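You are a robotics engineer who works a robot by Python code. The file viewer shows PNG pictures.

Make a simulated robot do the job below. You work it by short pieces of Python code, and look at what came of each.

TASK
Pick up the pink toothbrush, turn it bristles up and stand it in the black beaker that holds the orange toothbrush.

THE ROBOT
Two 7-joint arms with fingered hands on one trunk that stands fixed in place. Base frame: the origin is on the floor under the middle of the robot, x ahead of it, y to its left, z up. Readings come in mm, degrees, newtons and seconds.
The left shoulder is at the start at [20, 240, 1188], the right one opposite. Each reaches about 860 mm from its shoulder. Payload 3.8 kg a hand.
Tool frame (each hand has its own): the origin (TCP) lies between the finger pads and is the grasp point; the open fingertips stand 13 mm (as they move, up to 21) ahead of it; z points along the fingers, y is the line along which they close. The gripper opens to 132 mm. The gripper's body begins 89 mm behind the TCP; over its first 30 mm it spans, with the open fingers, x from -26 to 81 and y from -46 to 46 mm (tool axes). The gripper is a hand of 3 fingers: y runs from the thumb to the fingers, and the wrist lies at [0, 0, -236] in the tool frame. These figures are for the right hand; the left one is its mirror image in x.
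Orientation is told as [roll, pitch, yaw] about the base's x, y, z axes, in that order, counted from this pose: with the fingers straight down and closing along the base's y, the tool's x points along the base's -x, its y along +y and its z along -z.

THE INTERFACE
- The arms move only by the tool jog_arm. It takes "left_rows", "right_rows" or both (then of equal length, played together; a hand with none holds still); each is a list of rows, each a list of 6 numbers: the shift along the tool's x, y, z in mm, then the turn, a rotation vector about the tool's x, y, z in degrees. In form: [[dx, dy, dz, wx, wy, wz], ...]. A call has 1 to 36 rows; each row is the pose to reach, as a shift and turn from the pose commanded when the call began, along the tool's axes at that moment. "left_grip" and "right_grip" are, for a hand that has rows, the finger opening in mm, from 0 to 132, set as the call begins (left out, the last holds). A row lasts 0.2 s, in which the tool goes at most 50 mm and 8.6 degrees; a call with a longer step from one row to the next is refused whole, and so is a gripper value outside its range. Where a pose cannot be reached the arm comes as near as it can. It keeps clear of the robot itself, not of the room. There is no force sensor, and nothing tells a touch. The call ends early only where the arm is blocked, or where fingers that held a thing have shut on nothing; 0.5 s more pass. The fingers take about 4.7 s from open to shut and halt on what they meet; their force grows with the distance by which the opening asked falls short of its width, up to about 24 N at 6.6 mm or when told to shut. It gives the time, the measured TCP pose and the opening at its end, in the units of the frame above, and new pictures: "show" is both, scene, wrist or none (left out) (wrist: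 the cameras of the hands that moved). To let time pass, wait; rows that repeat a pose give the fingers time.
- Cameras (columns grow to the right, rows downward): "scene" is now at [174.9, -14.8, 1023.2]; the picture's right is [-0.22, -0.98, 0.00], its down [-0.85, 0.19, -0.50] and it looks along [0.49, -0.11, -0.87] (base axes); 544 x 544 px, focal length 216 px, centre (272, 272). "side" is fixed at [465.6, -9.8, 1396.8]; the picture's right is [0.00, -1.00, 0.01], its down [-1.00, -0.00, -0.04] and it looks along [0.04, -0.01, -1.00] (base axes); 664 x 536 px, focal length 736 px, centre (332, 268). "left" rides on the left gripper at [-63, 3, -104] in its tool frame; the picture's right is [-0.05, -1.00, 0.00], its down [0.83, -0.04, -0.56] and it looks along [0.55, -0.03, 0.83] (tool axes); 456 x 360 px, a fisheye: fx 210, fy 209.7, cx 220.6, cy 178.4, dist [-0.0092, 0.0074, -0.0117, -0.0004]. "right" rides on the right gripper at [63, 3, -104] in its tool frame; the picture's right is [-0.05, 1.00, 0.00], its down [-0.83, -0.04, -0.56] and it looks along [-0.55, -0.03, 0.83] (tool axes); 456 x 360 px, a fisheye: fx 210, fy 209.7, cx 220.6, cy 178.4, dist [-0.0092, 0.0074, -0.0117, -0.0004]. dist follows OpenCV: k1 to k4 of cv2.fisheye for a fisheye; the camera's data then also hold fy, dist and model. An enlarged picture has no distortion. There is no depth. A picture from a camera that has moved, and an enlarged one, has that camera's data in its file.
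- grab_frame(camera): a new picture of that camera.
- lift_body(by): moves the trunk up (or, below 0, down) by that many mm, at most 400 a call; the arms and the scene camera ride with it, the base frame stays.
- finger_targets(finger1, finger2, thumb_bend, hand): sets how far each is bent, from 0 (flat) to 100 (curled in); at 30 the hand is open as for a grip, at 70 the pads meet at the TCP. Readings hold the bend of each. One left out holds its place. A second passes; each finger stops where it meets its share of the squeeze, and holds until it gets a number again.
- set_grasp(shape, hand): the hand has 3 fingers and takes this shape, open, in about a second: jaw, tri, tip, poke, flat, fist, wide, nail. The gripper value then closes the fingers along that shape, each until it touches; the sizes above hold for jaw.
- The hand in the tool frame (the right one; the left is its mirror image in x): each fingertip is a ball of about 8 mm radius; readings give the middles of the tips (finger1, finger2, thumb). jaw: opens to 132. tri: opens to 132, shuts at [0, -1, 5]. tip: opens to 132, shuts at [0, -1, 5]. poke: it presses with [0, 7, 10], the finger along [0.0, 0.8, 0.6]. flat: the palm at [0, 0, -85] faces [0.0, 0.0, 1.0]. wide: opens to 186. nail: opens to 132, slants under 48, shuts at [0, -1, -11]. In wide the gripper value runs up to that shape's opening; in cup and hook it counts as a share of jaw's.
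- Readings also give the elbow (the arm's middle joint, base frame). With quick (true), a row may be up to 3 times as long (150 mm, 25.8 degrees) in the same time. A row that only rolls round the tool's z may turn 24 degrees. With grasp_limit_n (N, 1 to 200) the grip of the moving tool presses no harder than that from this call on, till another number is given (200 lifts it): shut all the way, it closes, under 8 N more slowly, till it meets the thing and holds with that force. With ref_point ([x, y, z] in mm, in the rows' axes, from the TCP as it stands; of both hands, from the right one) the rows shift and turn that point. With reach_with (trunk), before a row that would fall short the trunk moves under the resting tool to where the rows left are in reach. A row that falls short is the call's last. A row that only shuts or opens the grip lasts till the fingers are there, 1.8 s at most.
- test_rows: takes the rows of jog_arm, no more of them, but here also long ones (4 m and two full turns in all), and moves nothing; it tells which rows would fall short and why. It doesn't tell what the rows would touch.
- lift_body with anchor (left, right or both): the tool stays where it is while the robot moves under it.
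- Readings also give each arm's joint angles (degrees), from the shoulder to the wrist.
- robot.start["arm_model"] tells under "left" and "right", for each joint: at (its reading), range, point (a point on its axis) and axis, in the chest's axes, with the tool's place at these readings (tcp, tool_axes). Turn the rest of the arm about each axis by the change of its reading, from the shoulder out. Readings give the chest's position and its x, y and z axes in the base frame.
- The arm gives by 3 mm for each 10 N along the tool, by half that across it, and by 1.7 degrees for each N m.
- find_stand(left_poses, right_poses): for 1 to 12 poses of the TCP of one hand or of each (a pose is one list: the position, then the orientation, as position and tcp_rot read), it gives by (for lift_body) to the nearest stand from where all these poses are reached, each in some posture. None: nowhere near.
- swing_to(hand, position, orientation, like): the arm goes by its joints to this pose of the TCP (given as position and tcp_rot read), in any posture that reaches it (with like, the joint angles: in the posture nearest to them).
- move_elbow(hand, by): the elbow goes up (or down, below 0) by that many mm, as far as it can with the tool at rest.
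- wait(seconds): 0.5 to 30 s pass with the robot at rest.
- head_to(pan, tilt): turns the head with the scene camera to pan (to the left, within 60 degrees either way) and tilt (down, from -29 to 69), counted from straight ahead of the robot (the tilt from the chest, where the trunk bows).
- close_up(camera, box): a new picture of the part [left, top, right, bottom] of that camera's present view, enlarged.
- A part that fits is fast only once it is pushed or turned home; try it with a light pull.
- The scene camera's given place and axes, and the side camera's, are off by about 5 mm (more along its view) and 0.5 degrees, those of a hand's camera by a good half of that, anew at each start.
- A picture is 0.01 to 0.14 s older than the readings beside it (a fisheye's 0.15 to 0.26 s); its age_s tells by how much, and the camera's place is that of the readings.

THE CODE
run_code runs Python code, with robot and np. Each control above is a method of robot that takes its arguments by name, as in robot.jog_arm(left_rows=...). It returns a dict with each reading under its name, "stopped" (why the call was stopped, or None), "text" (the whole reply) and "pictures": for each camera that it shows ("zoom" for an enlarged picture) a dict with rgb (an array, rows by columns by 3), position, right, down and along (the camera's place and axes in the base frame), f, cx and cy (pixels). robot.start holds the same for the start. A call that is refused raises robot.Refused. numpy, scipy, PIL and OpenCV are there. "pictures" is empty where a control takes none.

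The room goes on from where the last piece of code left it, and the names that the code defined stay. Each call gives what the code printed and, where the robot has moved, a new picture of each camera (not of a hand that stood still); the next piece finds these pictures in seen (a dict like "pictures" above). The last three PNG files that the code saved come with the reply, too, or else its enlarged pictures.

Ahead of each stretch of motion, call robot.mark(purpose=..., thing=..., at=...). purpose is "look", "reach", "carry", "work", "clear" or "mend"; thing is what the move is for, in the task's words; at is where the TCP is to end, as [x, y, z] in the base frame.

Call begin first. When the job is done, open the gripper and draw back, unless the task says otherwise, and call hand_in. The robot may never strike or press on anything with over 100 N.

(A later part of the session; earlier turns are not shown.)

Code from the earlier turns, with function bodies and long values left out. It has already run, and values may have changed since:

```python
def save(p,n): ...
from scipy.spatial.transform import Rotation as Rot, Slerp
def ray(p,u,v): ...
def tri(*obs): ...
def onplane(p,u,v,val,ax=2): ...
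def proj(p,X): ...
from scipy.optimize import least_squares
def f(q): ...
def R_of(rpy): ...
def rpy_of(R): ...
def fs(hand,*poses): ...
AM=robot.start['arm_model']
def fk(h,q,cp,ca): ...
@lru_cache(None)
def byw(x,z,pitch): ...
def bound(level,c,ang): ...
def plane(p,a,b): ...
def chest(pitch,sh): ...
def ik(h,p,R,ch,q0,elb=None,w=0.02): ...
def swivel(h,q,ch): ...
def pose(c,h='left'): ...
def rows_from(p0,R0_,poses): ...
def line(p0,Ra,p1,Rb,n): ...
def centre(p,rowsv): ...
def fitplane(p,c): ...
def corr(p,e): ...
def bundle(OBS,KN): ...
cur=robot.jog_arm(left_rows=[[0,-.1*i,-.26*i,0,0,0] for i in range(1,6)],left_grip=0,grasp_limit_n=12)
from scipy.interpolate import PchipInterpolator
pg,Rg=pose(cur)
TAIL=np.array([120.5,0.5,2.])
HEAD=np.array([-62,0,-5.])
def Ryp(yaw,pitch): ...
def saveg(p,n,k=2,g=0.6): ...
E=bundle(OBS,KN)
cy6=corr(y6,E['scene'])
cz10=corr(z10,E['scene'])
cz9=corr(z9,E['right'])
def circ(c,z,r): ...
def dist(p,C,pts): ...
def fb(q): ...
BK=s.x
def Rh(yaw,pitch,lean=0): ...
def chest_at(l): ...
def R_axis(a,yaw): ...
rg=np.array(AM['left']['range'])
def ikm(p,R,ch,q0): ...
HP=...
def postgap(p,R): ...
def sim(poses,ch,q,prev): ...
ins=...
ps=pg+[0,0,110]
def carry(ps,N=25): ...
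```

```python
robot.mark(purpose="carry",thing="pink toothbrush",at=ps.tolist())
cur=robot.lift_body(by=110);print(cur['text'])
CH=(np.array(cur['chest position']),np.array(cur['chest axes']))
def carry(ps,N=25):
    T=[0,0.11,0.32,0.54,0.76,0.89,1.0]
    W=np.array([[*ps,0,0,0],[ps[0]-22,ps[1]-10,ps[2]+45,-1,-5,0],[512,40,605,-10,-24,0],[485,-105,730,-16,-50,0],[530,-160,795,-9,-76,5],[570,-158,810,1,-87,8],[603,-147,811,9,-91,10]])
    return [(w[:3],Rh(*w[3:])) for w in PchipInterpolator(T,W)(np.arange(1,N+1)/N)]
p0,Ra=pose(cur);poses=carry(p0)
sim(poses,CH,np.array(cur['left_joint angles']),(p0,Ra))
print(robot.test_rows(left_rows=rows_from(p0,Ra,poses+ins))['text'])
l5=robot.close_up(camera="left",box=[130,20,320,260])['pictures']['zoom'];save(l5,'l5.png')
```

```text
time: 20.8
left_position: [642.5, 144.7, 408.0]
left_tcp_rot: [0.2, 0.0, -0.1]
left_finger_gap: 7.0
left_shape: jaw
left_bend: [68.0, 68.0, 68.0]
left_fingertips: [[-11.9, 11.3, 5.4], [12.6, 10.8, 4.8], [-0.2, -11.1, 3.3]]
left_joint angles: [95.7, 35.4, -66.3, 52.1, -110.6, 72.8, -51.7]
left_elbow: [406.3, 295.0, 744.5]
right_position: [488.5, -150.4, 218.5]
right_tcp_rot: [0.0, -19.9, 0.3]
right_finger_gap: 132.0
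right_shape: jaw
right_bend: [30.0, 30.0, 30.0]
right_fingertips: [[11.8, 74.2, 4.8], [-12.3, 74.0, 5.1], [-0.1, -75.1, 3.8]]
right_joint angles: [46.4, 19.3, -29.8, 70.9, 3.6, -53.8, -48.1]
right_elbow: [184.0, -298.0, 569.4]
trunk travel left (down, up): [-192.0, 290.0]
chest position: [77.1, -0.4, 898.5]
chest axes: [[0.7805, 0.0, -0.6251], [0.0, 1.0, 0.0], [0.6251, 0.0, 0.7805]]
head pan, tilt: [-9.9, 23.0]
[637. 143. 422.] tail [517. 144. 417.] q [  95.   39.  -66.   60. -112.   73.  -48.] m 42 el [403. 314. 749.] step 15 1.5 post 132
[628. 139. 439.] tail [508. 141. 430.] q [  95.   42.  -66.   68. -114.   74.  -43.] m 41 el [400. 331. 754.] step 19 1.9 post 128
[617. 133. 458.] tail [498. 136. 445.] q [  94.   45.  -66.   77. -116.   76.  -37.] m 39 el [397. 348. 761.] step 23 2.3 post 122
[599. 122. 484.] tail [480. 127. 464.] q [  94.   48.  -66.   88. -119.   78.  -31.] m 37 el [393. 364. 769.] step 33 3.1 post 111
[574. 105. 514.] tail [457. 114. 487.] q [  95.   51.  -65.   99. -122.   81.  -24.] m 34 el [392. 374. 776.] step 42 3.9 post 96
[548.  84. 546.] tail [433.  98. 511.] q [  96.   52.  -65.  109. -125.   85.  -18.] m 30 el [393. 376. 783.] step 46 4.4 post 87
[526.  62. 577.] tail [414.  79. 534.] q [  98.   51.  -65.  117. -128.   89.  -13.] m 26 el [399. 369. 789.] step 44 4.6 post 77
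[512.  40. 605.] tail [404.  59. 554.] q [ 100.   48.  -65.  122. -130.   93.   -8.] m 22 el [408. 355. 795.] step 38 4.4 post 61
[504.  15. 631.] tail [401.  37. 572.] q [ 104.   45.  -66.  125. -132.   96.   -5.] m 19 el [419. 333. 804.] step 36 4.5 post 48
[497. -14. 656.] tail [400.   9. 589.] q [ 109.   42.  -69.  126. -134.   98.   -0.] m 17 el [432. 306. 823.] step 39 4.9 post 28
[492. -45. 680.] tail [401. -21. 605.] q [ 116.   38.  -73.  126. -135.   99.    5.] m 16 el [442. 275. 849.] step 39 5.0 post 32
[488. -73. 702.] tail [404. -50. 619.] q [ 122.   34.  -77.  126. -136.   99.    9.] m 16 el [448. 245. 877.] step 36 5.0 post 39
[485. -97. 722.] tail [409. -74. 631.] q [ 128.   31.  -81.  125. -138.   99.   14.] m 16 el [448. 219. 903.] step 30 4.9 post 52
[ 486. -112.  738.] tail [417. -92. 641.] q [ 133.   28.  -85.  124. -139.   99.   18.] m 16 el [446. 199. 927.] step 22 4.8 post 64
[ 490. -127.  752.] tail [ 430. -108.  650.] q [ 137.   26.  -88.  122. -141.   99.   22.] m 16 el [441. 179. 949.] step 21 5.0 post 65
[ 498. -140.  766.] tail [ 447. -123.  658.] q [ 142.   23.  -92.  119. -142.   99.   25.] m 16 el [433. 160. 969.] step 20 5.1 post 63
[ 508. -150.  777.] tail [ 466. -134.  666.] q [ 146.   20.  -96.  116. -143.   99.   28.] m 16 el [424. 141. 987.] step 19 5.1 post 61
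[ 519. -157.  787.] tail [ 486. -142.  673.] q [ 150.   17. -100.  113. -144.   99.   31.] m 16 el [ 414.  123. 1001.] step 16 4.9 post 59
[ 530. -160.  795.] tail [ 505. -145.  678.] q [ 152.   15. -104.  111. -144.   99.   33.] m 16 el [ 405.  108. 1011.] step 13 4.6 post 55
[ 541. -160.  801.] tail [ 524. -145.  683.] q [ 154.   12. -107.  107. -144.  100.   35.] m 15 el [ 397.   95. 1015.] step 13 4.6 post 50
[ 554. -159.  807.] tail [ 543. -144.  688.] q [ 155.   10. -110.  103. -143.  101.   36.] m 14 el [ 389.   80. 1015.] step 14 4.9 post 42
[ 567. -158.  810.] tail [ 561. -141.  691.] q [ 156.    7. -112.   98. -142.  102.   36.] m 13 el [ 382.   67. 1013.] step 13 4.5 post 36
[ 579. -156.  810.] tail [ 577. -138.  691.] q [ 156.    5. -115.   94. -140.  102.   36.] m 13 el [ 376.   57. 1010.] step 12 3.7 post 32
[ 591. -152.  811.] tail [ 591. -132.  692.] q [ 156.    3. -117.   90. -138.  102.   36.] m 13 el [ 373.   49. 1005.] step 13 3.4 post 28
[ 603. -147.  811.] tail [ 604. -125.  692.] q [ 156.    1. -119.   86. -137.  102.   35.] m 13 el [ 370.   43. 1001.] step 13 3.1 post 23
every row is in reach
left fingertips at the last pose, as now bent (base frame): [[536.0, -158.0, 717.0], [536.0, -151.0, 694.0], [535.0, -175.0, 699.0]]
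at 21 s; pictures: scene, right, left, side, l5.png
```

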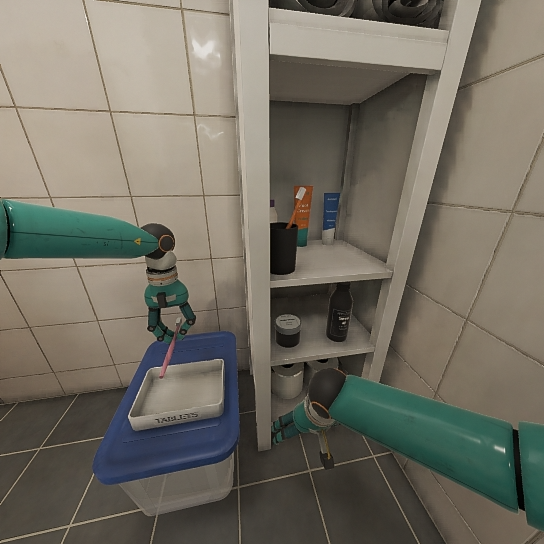

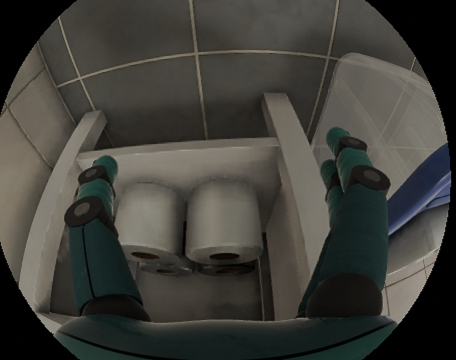

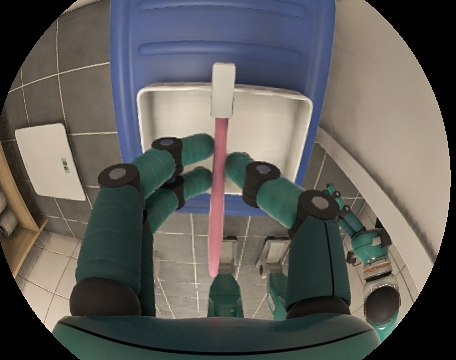

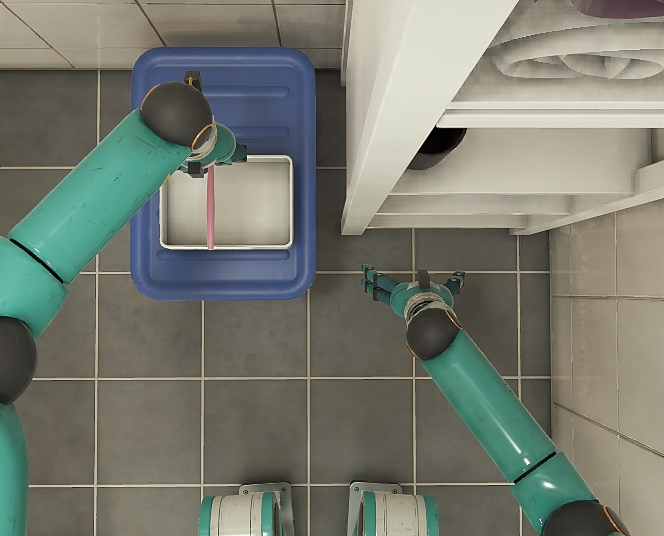

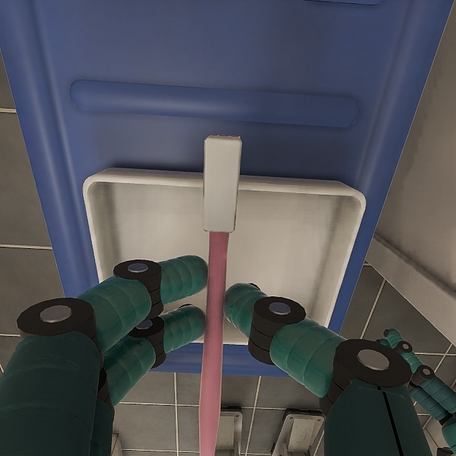

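```python
y7=robot.close_up(camera="scene",box=[235,180,335,280])['pictures']['zoom'];saveg(y7,'y7.png')
robot.mark(purpose="carry",thing="pink toothbrush",at=poses[-1][0].tolist())
cur=robot.jog_arm(left_rows=rows_from(p0,Ra,poses));print(cur['text'])
l6=robot.close_up(camera="left",box=[150,170,290,320])['pictures']['zoom'];saveg(l6,'l6.png')
y8=robot.close_up(camera="scene",box=[235,180,335,280])['pictures']['zoom'];saveg(y8,'y8.png')
```

```text
time: 26.3
left_position: [604.3, -145.4, 814.0]
left_tcp_rot: [95.3, -80.0, -86.1]
left_finger_gap: 4.2
left_shape: jaw
left_bend: [68.0, 68.0, 69.0]
left_fingertips: [[-11.9, 11.3, 5.4], [12.6, 10.8, 4.8], [-0.2, -11.1, 3.3]]
left_joint angles: [151.3, 4.1, -113.8, 86.3, -143.2, 105.3, 30.1]
left_elbow: [386.6, 57.1, 990.3]
right_position: [488.4, -148.5, 219.9]
right_tcp_rot: [0.0, -19.9, 0.2]
right_finger_gap: 132.0
right_shape: jaw
right_bend: [30.0, 30.0, 30.0]
right_fingertips: [[11.8, 74.2, 4.8], [-12.3, 74.0, 5.1], [-0.1, -75.1, 3.8]]
right_joint angles: [46.5, 19.2, -29.8, 70.4, 3.6, -53.5, -48.1]
right_elbow: [183.2, -300.0, 575.8]
left joints allow a turn about the tool's z of: [210.0, -150.0]
trunk travel left (down, up): [-192.0, 290.0]
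chest position: [76.9, 0.6, 899.6]
chest axes: [[0.7817, -0.0001, -0.6236], [0.0, 1.0, -0.0001], [0.6236, 0.0, 0.7817]]
head pan, tilt: [-9.9, 23.0]
at 26 s; pictures: scene, left, side, y7.png, l6.png, y8.png
```

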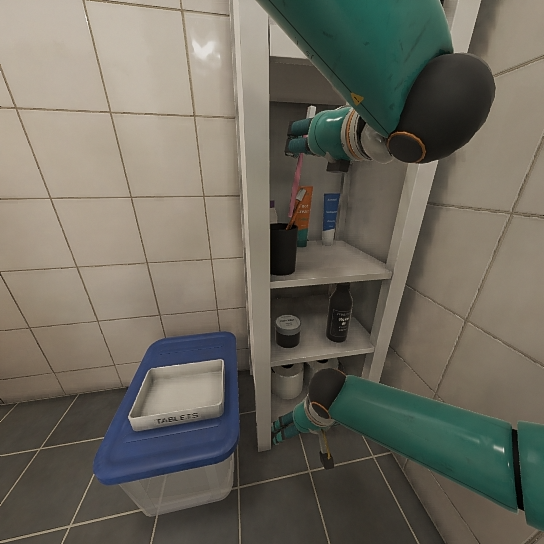

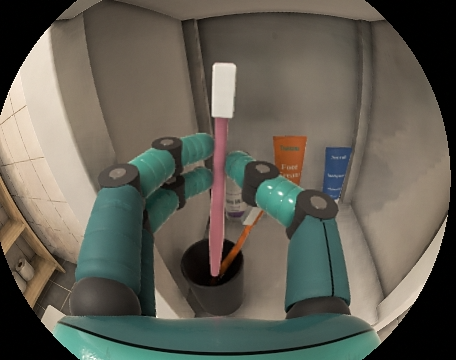

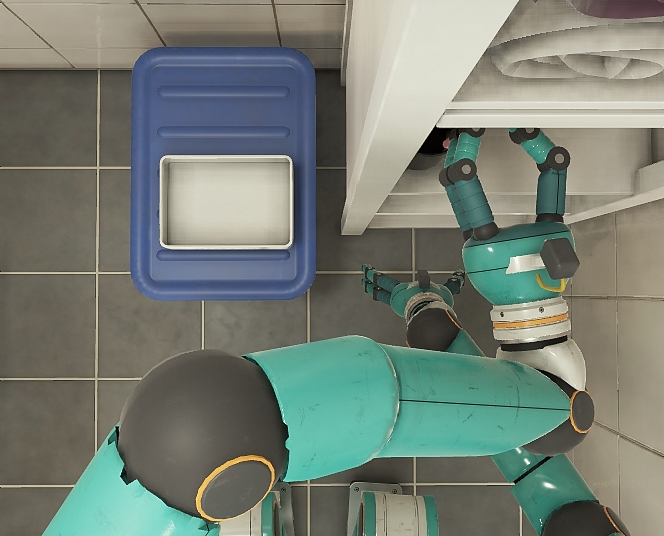

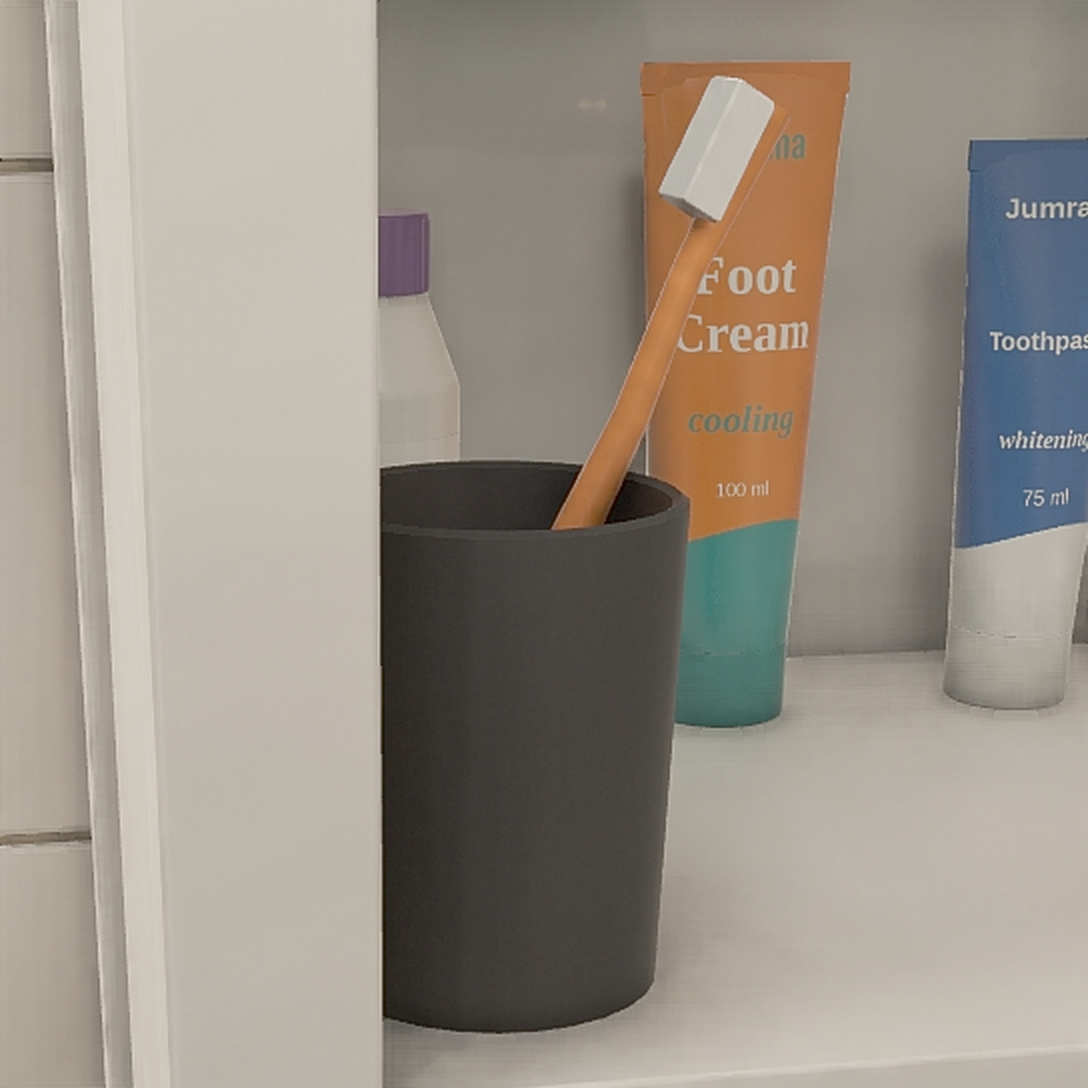

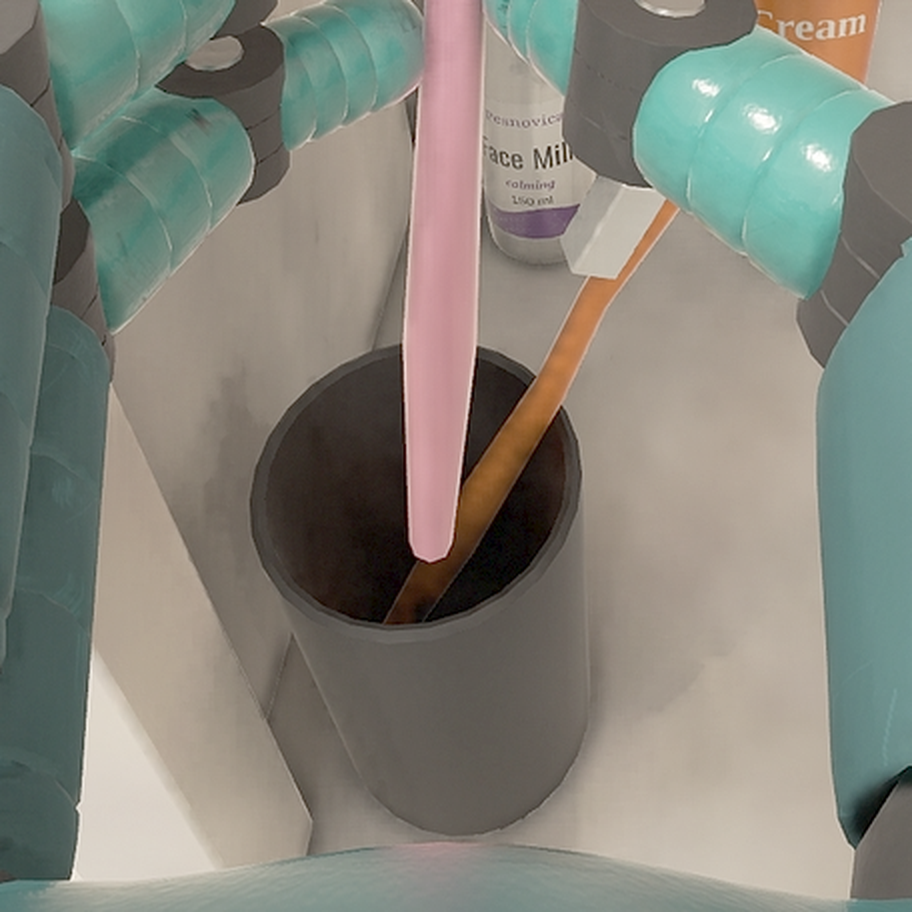

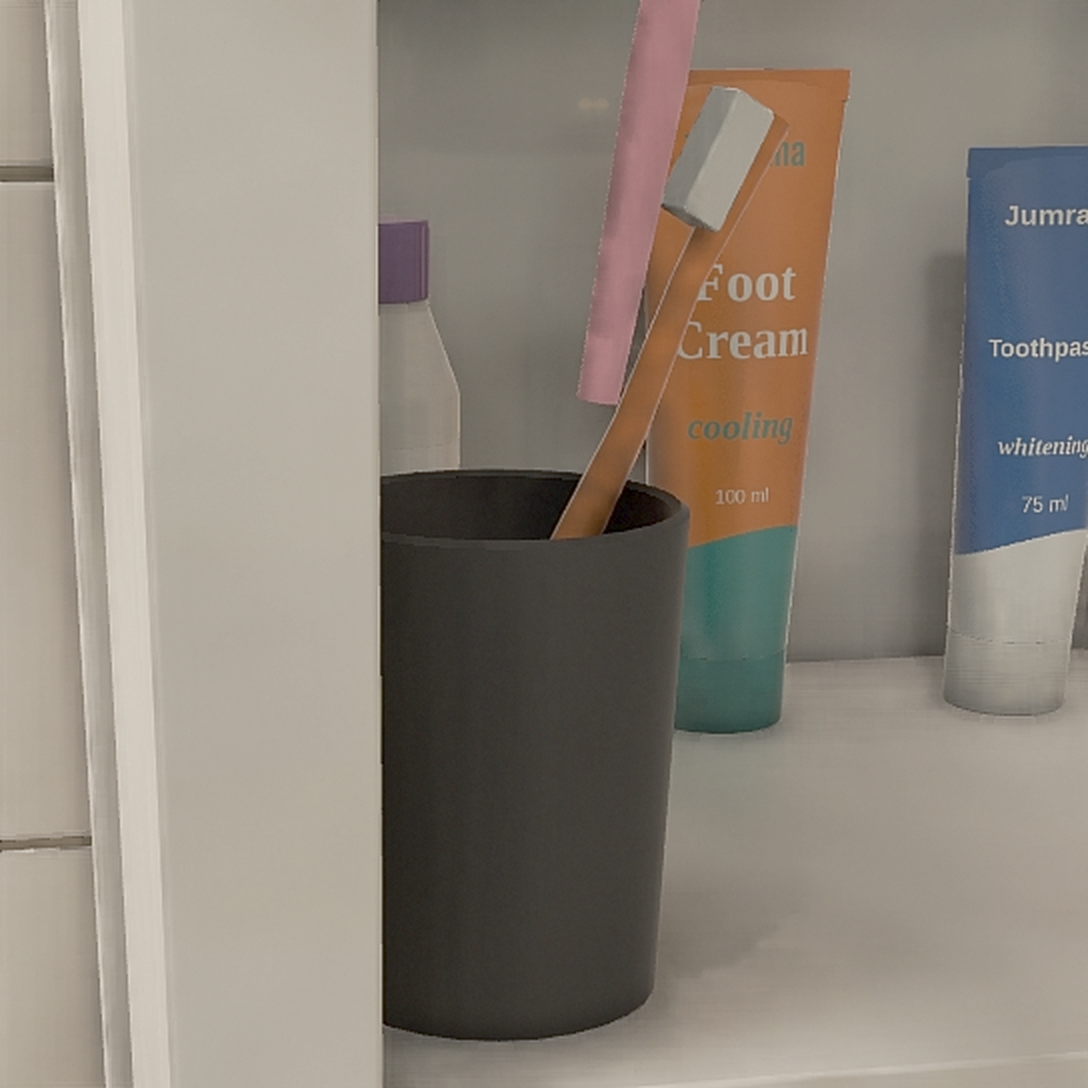

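```python
p0,Ra=pose(cur);print(p0,Ra,'model tail',p0+Ra@TAIL)
cl6=corr(l6,E['left']);cy8=corr(y8,E['scene']);cy7=corr(y7,E['scene'])
Xt,er=tri((cl6,430/2,548/2),(cy8,597/2,401/2));print('tail',Xt,er,Ra.T@(Xt-p0))
RIM=[(cl6,[(251,510),(262,455),(305,390),(370,352),(510,358),(568,415),(582,480),(560,560),(500,618),(400,642),(320,623),(268,572)]),(cy8,[(400,475),(500,469),(640,482),(689,513),(640,541),(520,550),(400,546)])]
BASE=[(cl6,[(360,790),(400,824),(460,836),(530,813),(575,765)]),(cy8,[(400,1030),(500,1041),(600,1027),(645,1003)])]
s=least_squares(fb,BK,diff_step=1e-4);BK2=s.x;print(BK2,s.fun)
n1,c1=plane(cy8,(580/2,535/2),(660/2,350/2));n2,c2=plane(cl6,(405/2,620/2),(555/2,385/2));n3,c3=plane(cz9,(548/2,297/2),(335/2,610/2))
for z in(568,600,630,664,690):
    print('orange',np.linalg.solve(np.array([n1,n2,[0,0,1]]),[c1,c2,z]),np.linalg.solve(np.array([n3,n2,[0,0,1]]),[c3,c2,z]))
print('oD',tri((cl6,617/2,279/2),(cy8,719/2,230/2)))
print('post foot',onplane(cl6,312/2,822/2,BK2[4]),onplane(cl6,268/2,722/2,BK2[4]))
n1,c1=plane(cy8,(378/2,10/2),(383/2,1000/2));n2,c2=plane(cl6,(92/2,652/2),(213/2,865/2))
print('post front corner',np.linalg.solve(np.array([n1,n2,[0,0,1]]),[c1,c2,690]))
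d1=robot.close_up(camera="side",box=[400,100,600,260])['pictures']['zoom'];saveg(d1,'d1.png',1)
y9=robot.close_up(camera="scene",box=[265,90,375,200])['pictures']['zoom'];saveg(y9,'y9.png',1)
```

```text
[ 604.3 -145.4  814. ] [[-0.  -0.2  1. ]
 [ 0.2  1.   0.2]
 [-1.   0.2  0. ]] model tail [ 604.8 -123.7  695.4]
tail [ 602.4 -126.3  694.2] [0.1 0.1] [121.3  -1.8  -0.8]
[ 634.7 -113.8  669.1   38.1  569.6   35.4] [0.2 0.4 0.7 0.2 1.1 1.5 1.6 0.7 1.1 1.4 1.  0.8 0.8 2.  2.8 2.5 2.6 0.9
 1.2 2.9 1.1 1.9 2.6 1.5 1.  0.2 1.  2.3]
orange [ 724.7 -123.4  568. ] [630.2 -82.3 568. ]
orange [ 705.6 -130.2  600. ] [ 636.1 -100.   600. ]
orange [ 687.7 -136.7  630. ] [ 641.6 -116.6  630. ]
orange [ 667.5 -143.9  664. ] [ 647.9 -135.4  664. ]
orange [ 652.  -149.5  690. ] [ 652.7 -149.8  690. ]
oD (array([ 646.4, -160.9,  720. ]), array([0.6, 0.6]))
post foot [598.9 -78.4 569.6] [620.5 -59.4 569.6]
post front corner [568.6 -80.8 690. ]
at 26 s; pictures: d1.png, y9.png
```

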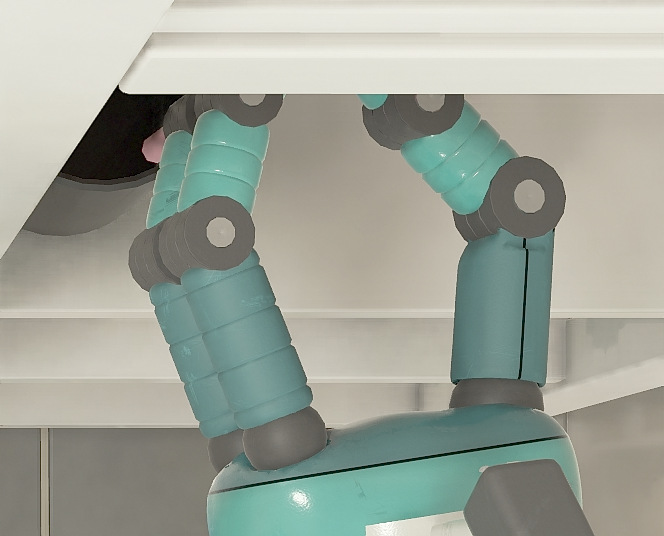

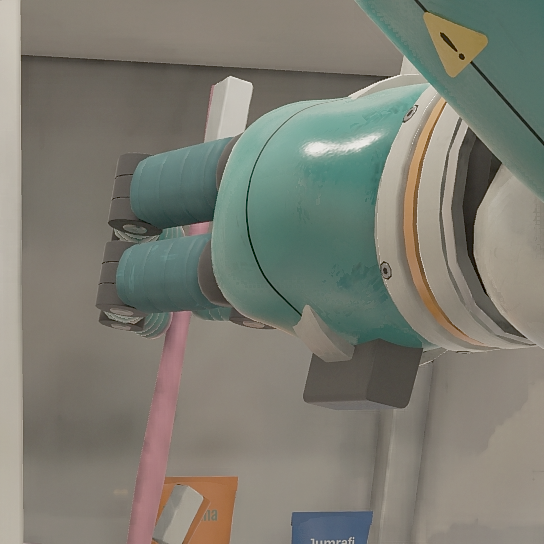

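```python
th=np.linspace(0,2*np.pi,20000)
RIM+=[(cz9,[(314,462),(330,520),(420,600),(520,618),(620,597),(700,525),(728,435),(700,355),(610,297),(470,290),(380,335)]),(cz10,[(300,456),(375,446),(450,456),(530,496),(559,555),(520,634),(450,673),(370,682),(300,671)]),(cy6,[(400,443),(520,440),(660,446),(698,459)])]
BASE+=[(cz9,[(345,150),(400,87),(490,63),(560,77),(605,112)]),(cz10,[(310,1011),(385,1024),(460,1009),(510,972)]),(cy6,[(400,1015),(500,1020),(600,1014),(650,1003)])]
s=least_squares(fb,BK2,diff_step=1e-4);BK3=s.x;print(BK3,np.abs(s.fun).max())
print(onplane(cy6,250,510,601,0),onplane(cy8,250,520.5,601,0),onplane(cz10,192,512,601,0))
TAIL=np.array([121,-1,0.5])
def ps_(tcp,tail_xy,yaw):
    tcp=np.array(tcp,float);d=tcp[:2]-tail_xy;return tcp,R_axis([*d,np.sqrt(121**2-d@d)],yaw)
K=[(p0,Ra),ps_([616,-142,805],[619,-120],13),ps_([618,-141,780],[621,-116],15),ps_([618,-140,735],[622,-110],17),ps_([618,-140,693],[622,-104],18)]
T=[0,0.22,0.4,0.68,1.0];N=14
V=np.array(rows_from(p0,Ra,K));spl=PchipInterpolator(T,V);tt=np.arange(1,N+1)/N;tt=0.5*tt+0.5*np.sin(tt*np.pi/2)
rows=spl(tt).tolist()
poses=[(p0+Ra@np.array(v[:3]),Ra@Rot.from_rotvec(v[3:],degrees=True).as_matrix()) for v in rows]
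OR=np.linspace([632,-87,576],[660,-166,718],60)
for p,R in poses:
    t=p+R@TAIL;L=np.linspace(t,p+R@[-62,0,0],60);X=t+(p-t)*max(0,(669-t[2])/(p[2]-t[2]))
    print(p,'tail',t,'r@rim',round(np.linalg.norm(X[:2]-BK3[:2]),1),'orange',round(np.linalg.norm(L[:,None]-OR,axis=2).min(),1),'post',round(postgap(p,R),1))
print(robot.test_rows(left_rows=rows)['text'])
```

```text
[ 635.9 -114.7  669.3   37.9  569.    35.2] 6.815547992498265
[ 601.  -109.5  568.9] [ 601.  -110.2  569.1] [ 601.  -109.   570.4]
[ 610.8 -144.   812.1] tail [ 612.5 -123.5  692.9] r@rim 24.9 orange 46.8 post 17.4
[ 615.1 -142.5  807.4] tail [ 618.5 -121.5  688.2] r@rim 18.6 orange 40.9 post 15.1
[ 616.8 -141.5  799.8] tail [ 620.7 -119.8  680.8] r@rim 16.0 orange 36.9 post 14.6
[ 617.8 -141.1  786.3] tail [ 621.6 -117.7  667.7] r@rim 14.7 orange 31.8 post 14.7
[ 618.1 -140.8  773.1] tail [ 621.9 -115.9  654.8] r@rim 15.0 orange 27.4 post 15.1
[ 618.1 -140.5  759.7] tail [ 622.2 -114.1  641.7] r@rim 15.6 orange 23.1 post 15.4
[ 618.  -140.2  746.8] tail [ 622.6 -112.4  629.2] r@rim 16.4 orange 19.6 post 15.7
[ 618.  -140.   735.5] tail [ 622.8 -110.8  618.1] r@rim 17.5 orange 17.4 post 15.9
[ 618.  -139.9  725.8] tail [ 622.9 -109.5  608.8] r@rim 18.7 orange 16.2 post 16.1
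[ 618.  -139.9  717.1] tail [ 622.9 -108.3  600.4] r@rim 19.9 orange 15.9 post 16.0
[ 618.  -139.9  709.6] tail [ 622.9 -107.2  593.2] r@rim 21.2 orange 16.1 post 15.9
[ 618.  -139.9  703.1] tail [ 622.9 -106.2  587. ] r@rim 22.4 orange 16.8 post 15.9
[ 618.  -139.9  697.6] tail [ 622.9 -105.4  581.7] r@rim 23.6 orange 17.5 post 15.9
[ 618. -140.  693.] tail [ 622.8 -104.8  577.3] r@rim 24.6 orange 18.1 post 15.9
every row is in reach
left fingertips at the last pose, as now bent (base frame): [[619.0, -133.0, 707.0], [619.0, -126.0, 684.0], [625.0, -150.0, 690.0]]
at 26 s; pictures: scene, side
```

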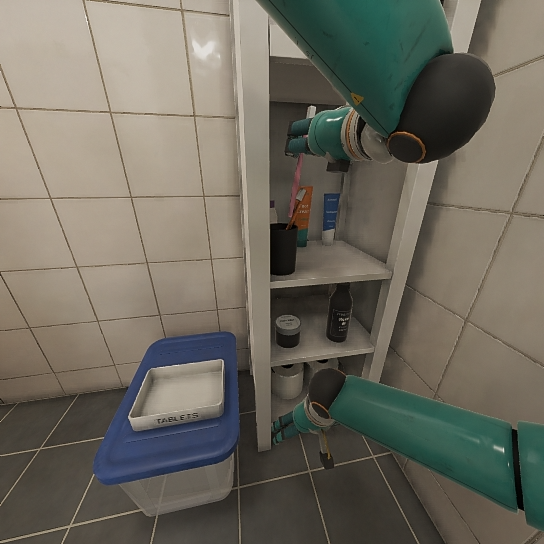

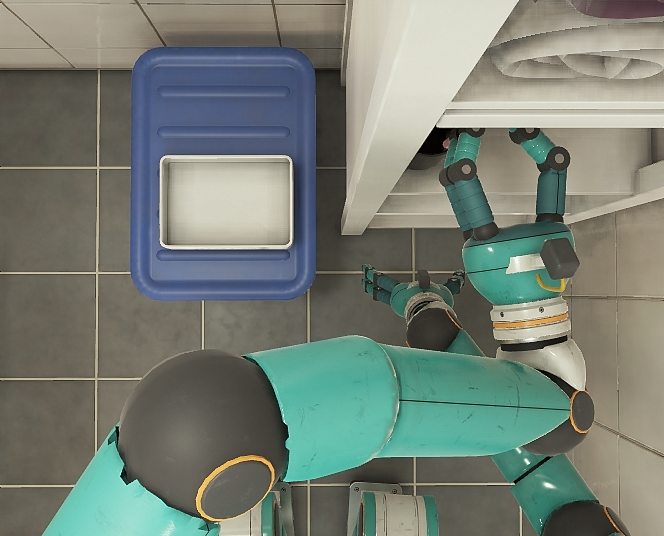

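```python
robot.mark(purpose="carry",thing="pink toothbrush",at=poses[-1][0].tolist())
cur=robot.jog_arm(left_rows=rows);print(cur['text'])
p0,Ra=pose(cur);print('tail',p0+Ra@TAIL)
l7=robot.close_up(camera="left",box=[110,50,330,310])['pictures']['zoom'];saveg(l7,'l7.png')
y10=robot.close_up(camera="scene",box=[235,180,335,280])['pictures']['zoom'];saveg(y10,'y10.png')
d2=robot.close_up(camera="side",box=[370,100,540,240])['pictures']['zoom'];saveg(d2,'d2.png',1)
```

```text
time: 29.5
left_position: [618.8, -140.9, 692.5]
left_tcp_rot: [116.1, -72.4, -97.1]
left_finger_gap: 4.2
left_shape: jaw
left_bend: [68.0, 68.0, 69.0]
left_fingertips: [[-11.9, 11.3, 5.4], [12.6, 10.8, 4.8], [-0.2, -11.1, 3.3]]
left_joint angles: [134.0, -13.4, -130.3, 56.5, -142.1, 104.7, 28.5]
left_elbow: [351.6, 7.3, 862.4]
right_position: [488.3, -148.7, 220.0]
right_tcp_rot: [0.0, -19.9, 0.2]
right_finger_gap: 132.0
right_shape: jaw
right_bend: [30.0, 30.0, 30.0]
right_fingertips: [[11.8, 74.2, 4.8], [-12.3, 74.0, 5.1], [-0.1, -75.1, 3.8]]
right_joint angles: [46.4, 19.3, -29.8, 71.0, 3.7, -53.9, -48.1]
right_elbow: [182.7, -299.0, 570.8]
left joints allow a turn about the tool's z of: [200.0, -150.0]
trunk travel left (down, up): [-192.0, 290.0]
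chest position: [77.4, 0.5, 898.1]
chest axes: [[0.7808, 0.0, -0.6247], [0.0, 1.0, 0.0], [0.6247, 0.0, 0.7808]]
head pan, tilt: [-9.9, 23.0]
tail [ 624.1 -105.3  577. ]
at 29 s; pictures: scene, left, side, l7.png, y10.png, d2.png
```

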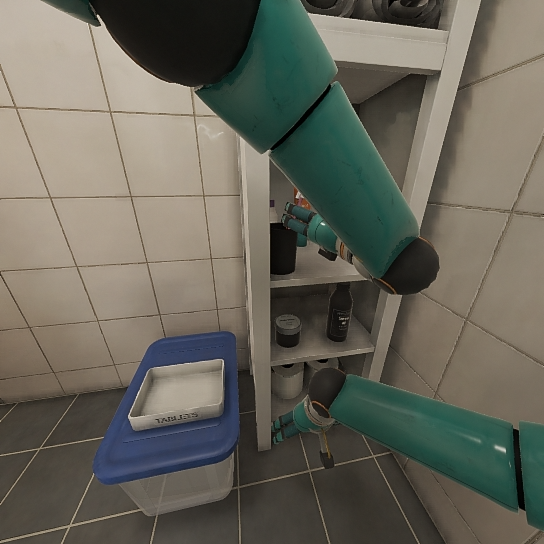

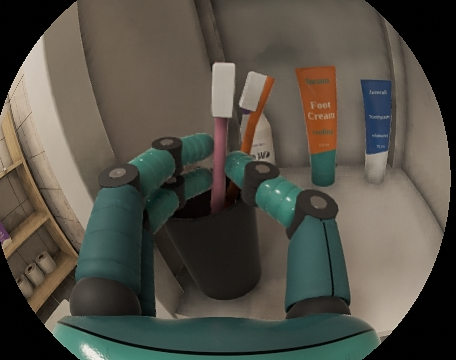

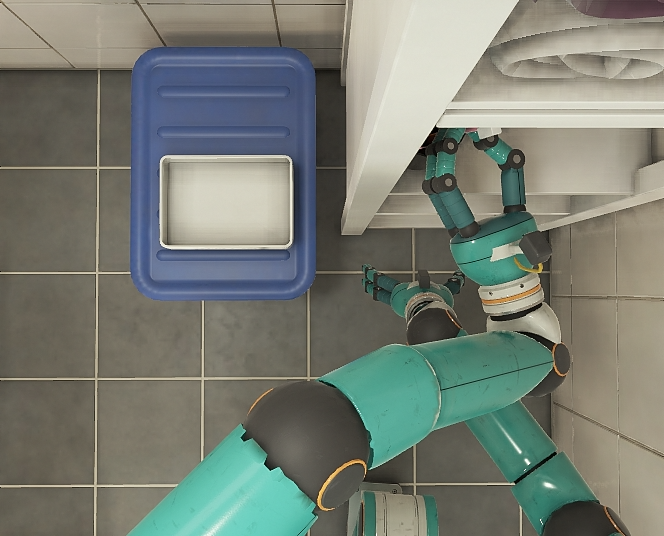

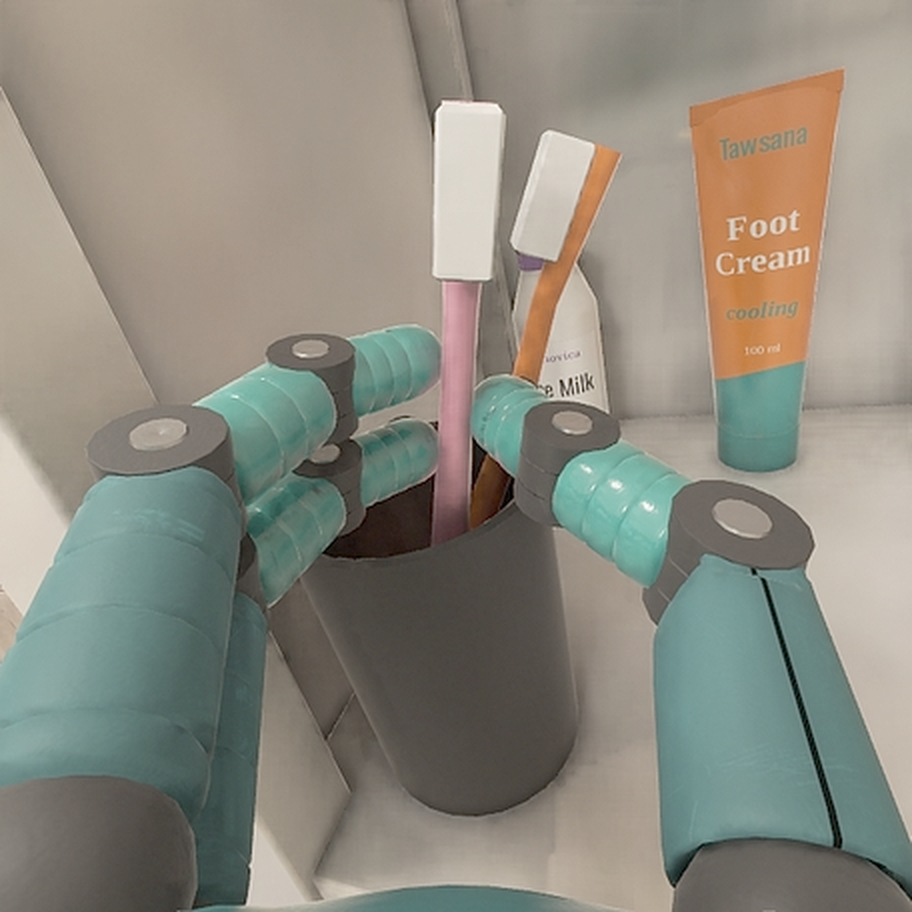

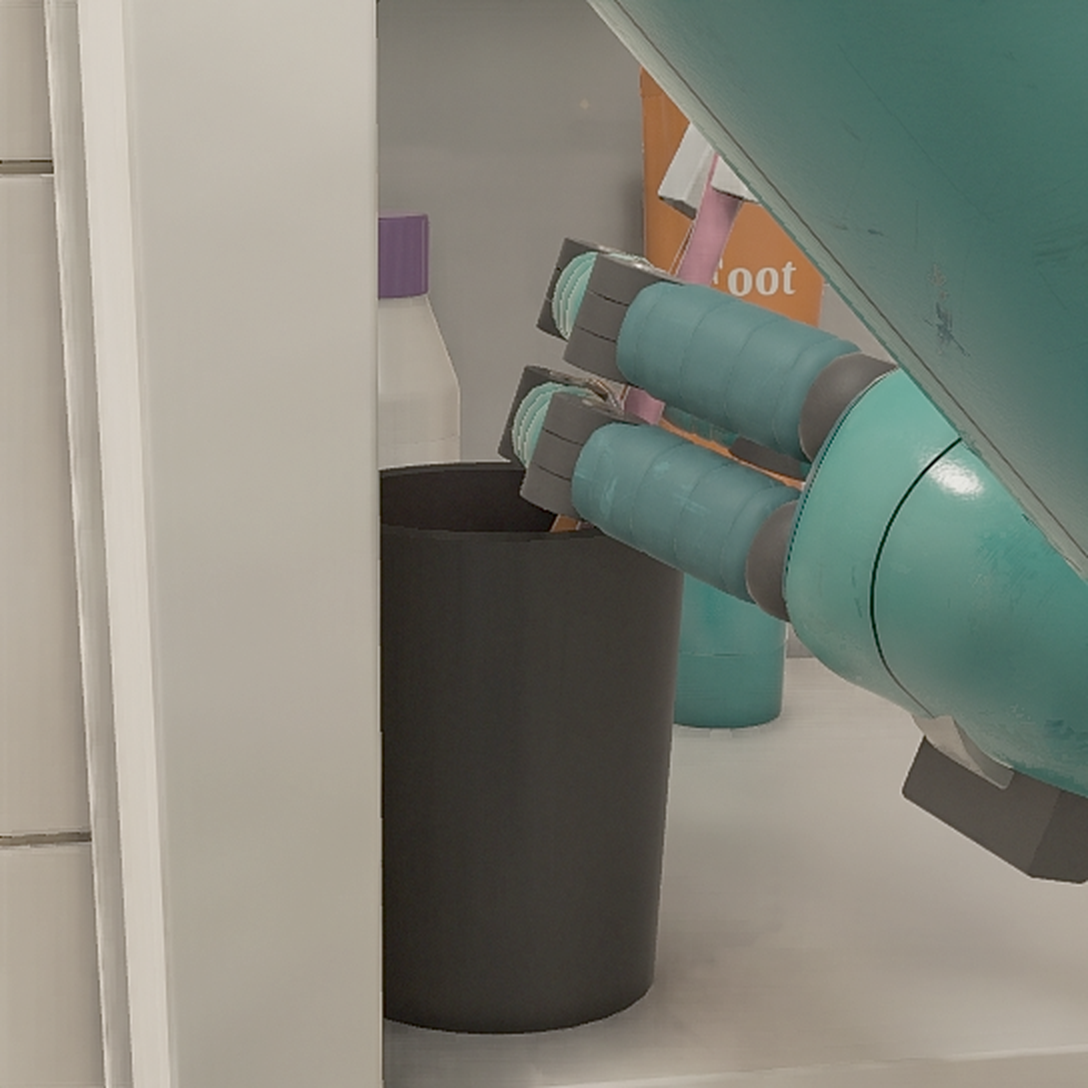

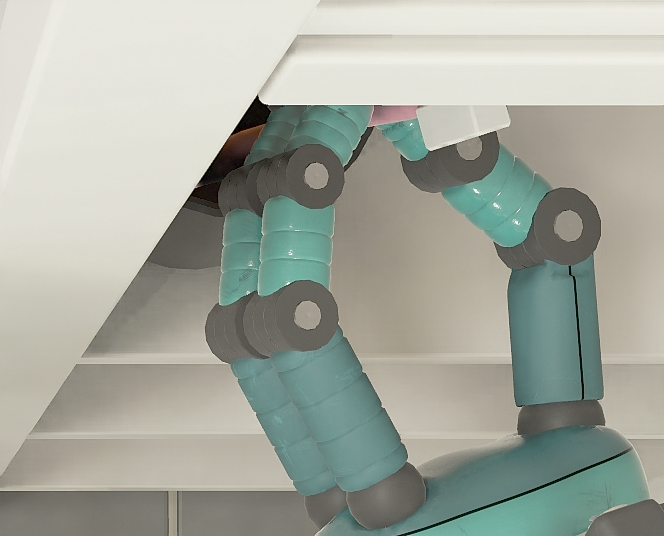

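```python
p1=p0+[0.5,-4,0]
robot.mark(purpose="clear",thing="pink toothbrush",at=p1.tolist())
cur=robot.jog_arm(left_rows=rows_from(p0,Ra,line(p0,Ra,p1,Ra,5)),left_grip=34);print(cur['text'])
l8=robot.close_up(camera="left",box=[110,50,330,310])['pictures']['zoom'];saveg(l8,'l8.png')
d3=robot.close_up(camera="side",box=[370,100,540,240])['pictures']['zoom'];saveg(d3,'d3.png',1)
```

```text
time: 31.7
left_position: [618.5, -144.4, 693.0]
left_tcp_rot: [115.3, -72.5, -96.4]
left_finger_gap: 33.8
left_shape: jaw
left_bend: [60.0, 60.0, 59.0]
left_fingertips: [[-12.2, 24.9, 6.1], [12.1, 25.0, 6.6], [-0.3, -26.9, 4.0]]
left_joint angles: [133.7, -13.9, -130.3, 55.3, -142.0, 104.3, 28.0]
left_elbow: [351.2, 5.9, 858.9]
right_position: [488.4, -148.7, 219.8]
right_tcp_rot: [0.0, -19.9, 0.2]
right_finger_gap: 132.0
right_shape: jaw
right_bend: [30.0, 30.0, 30.0]
right_fingertips: [[11.8, 74.2, 4.8], [-12.3, 74.0, 5.1], [-0.1, -75.1, 3.8]]
right_joint angles: [46.4, 19.3, -29.8, 71.0, 3.7, -53.9, -48.1]
right_elbow: [182.7, -299.0, 570.8]
left joints allow a turn about the tool's z of: [200.0, -150.0]
trunk travel left (down, up): [-192.0, 290.0]
chest position: [77.7, 0.5, 898.1]
chest axes: [[0.7806, 0.0, -0.625], [0.0, 1.0, 0.0], [0.625, 0.0, 0.7806]]
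head pan, tilt: [-9.9, 23.0]
at 32 s; pictures: scene, left, side, l8.png, d3.png
```

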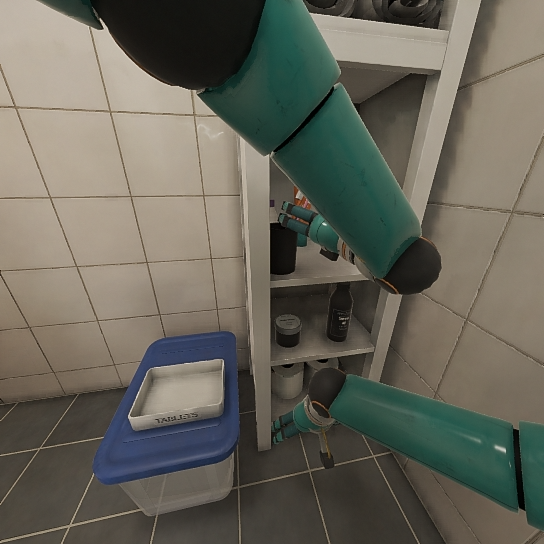

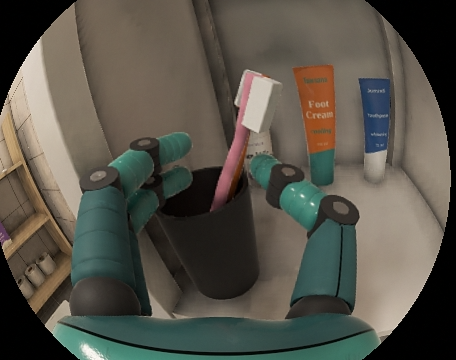

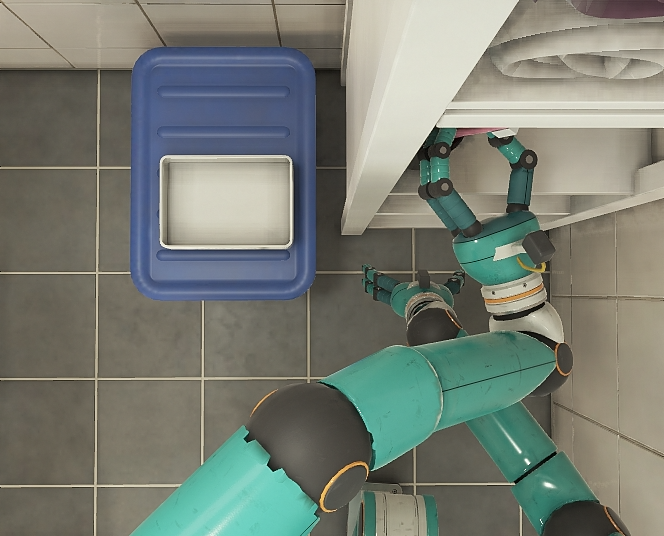

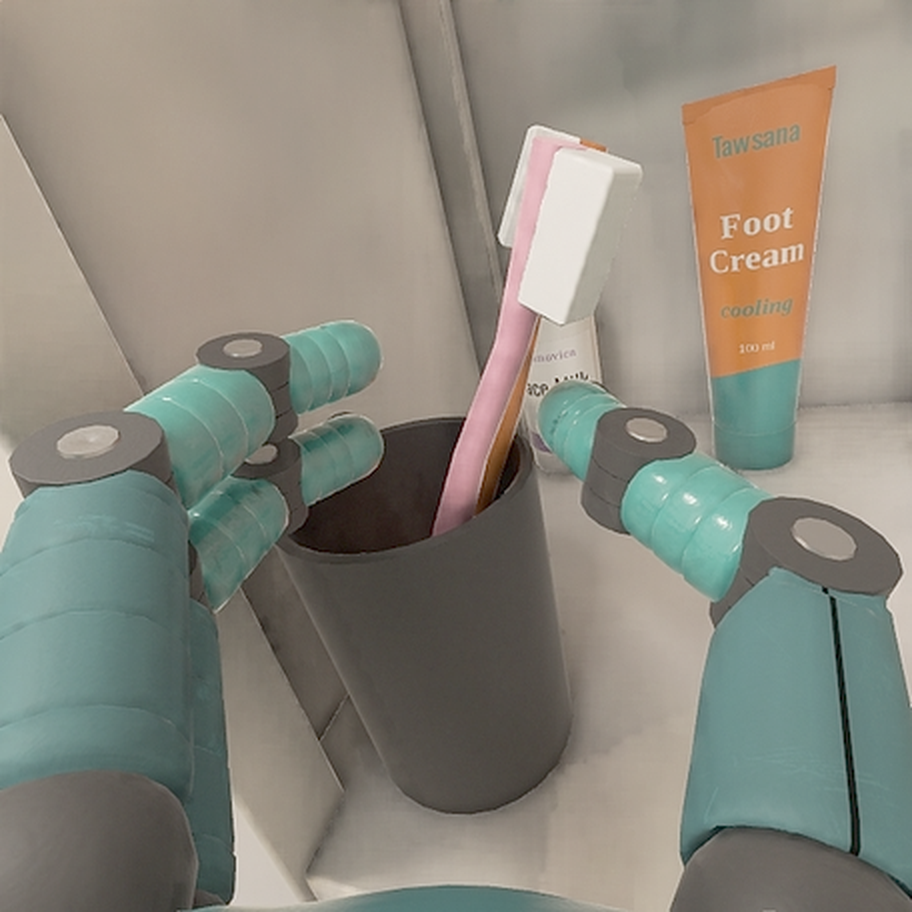

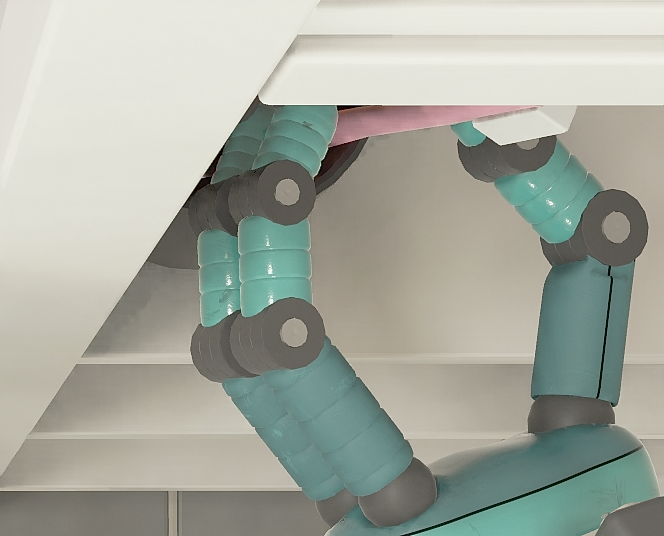

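```python
p0,Ra=pose(cur)
K=[(p0,Ra),(p0+[-20,-7.5,1],Ra),(p0+[-52,-18,4],R_axis([-5,-35,115],13)),(np.array([525,-168,712.]),Rh(0,-86,12)),(np.array([495,-162,730.]),Rh(-9,-78,8))]
N=10;rows=PchipInterpolator([0,.2,.4,.72,1],np.array(rows_from(p0,Ra,K)))(np.arange(1,N+1)/N).tolist()
poses=[(p0+Ra@np.array(v[:3]),Ra@Rot.from_rotvec(v[3:],degrees=True).as_matrix()) for v in rows]
sim(poses,CH,np.array(cur['left_joint angles']),(p0,Ra))
t=robot.test_rows(left_rows=rows)['text'];print(t)
if t.startswith('every row'):
    robot.mark(purpose="clear",thing="pink toothbrush",at=K[-1][0].tolist())
    cur=robot.jog_arm(left_rows=rows,left_grip=80);print(cur['text'])
    l9=robot.close_up(camera="left",box=[110,50,300,220])['pictures']['zoom'];saveg(l9,'l9.png')
    y11=robot.close_up(camera="scene",box=[235,175,345,285])['pictures']['zoom'];saveg(y11,'y11.png',1)
    d4=robot.close_up(camera="side",box=[370,100,540,240])['pictures']['zoom'];saveg(d4,'d4.png',1)
```

```text
[ 610. -148.  693.] tail [ 615. -112.  578.] q [ 134.  -14. -129.   56. -143.  106.   28.] m 9 el [350.   4. 858.] step 9 0.0 post 24
[ 598. -152.  694.] tail [ 603. -116.  578.] q [ 134.  -15. -129.   57. -141.  107.   28.] m 8 el [346.  -1. 860.] step 12 0.0 post 28
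[ 583. -157.  695.] tail [ 588. -122.  579.] q [ 137.  -16. -130.   61. -139.  108.   31.] m 7 el [342.  -6. 872.] step 16 1.7 post 33
[ 566. -162.  697.] tail [ 572. -128.  581.] q [ 141.  -16. -130.   68. -136.  108.   35.] m 7 el [339. -10. 889.] step 17 3.3 post 43
[ 553. -166.  701.] tail [ 557. -134.  584.] q [ 145.  -15. -129.   75. -134.  107.   39.] m 8 el [338. -11. 912.] step 15 4.4 post 52
[ 540. -167.  705.] tail [ 538. -139.  588.] q [ 150.  -13. -127.   84. -133.  104.   43.] m 10 el [340.  -8. 940.] step 14 6.0 post 60
[ 527. -168.  711.] tail [ 521. -143.  593.] q [ 154.   -9. -124.   92. -134.  102.   47.] m 13 el [344.   1. 964.] step 13 5.8 post 68
[ 516. -167.  717.] tail [ 504. -145.  598.] q [ 155.   -6. -121.   98. -135.  101.   48.] m 14 el [351.  13. 980.] step 13 4.7 post 75
[ 505. -165.  723.] tail [ 489. -145.  605.] q [ 155.   -2. -118.  104. -138.  100.   48.] m 15 el [362.  28. 991.] step 13 4.4 post 81
[ 495. -162.  730.] tail [ 473. -143.  613.] q [ 155.    2. -115.  110. -140.  100.   47.] m 15 el [ 373.   46. 1000.] step 13 4.1 post 85
every row is in reach
left fingertips at the last pose, as now bent (base frame): [[507.0, -142.0, 743.0], [503.0, -137.0, 719.0], [494.0, -190.0, 725.0]]
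time: 34.2
left_position: [493.7, -162.9, 728.9]
left_tcp_rot: [33.0, -75.6, -42.9]
left_finger_gap: 78.7
left_shape: jaw
left_bend: [46.0, 46.0, 47.0]
left_fingertips: [[-12.0, 47.8, 6.0], [11.8, 47.8, 5.1], [-0.2, -49.4, 4.4]]
left_joint angles: [154.0, 2.5, -114.4, 109.5, -141.2, 101.1, 45.7]
left_elbow: [376.4, 48.3, 995.2]
right_position: [488.4, -148.7, 219.7]
right_tcp_rot: [0.0, -19.9, 0.2]
right_finger_gap: 132.0
right_shape: jaw
right_bend: [30.0, 30.0, 30.0]
right_fingertips: [[11.8, 74.2, 4.8], [-12.3, 74.0, 5.1], [-0.1, -75.1, 3.8]]
right_joint angles: [46.4, 19.4, -29.8, 71.1, 3.7, -54.0, -48.1]
right_elbow: [183.3, -299.0, 573.7]
left joints allow a turn about the tool's z of: [230.0, -150.0]
trunk travel left (down, up): [-192.0, 290.0]
chest position: [77.8, 0.4, 897.8]
chest axes: [[0.7804, 0.0001, -0.6253], [0.0, 1.0, 0.0001], [0.6253, -0.0001, 0.7804]]
head pan, tilt: [-9.9, 23.0]
at 34 s; pictures: scene, left, side, l9.png, y11.png, d4.png
```

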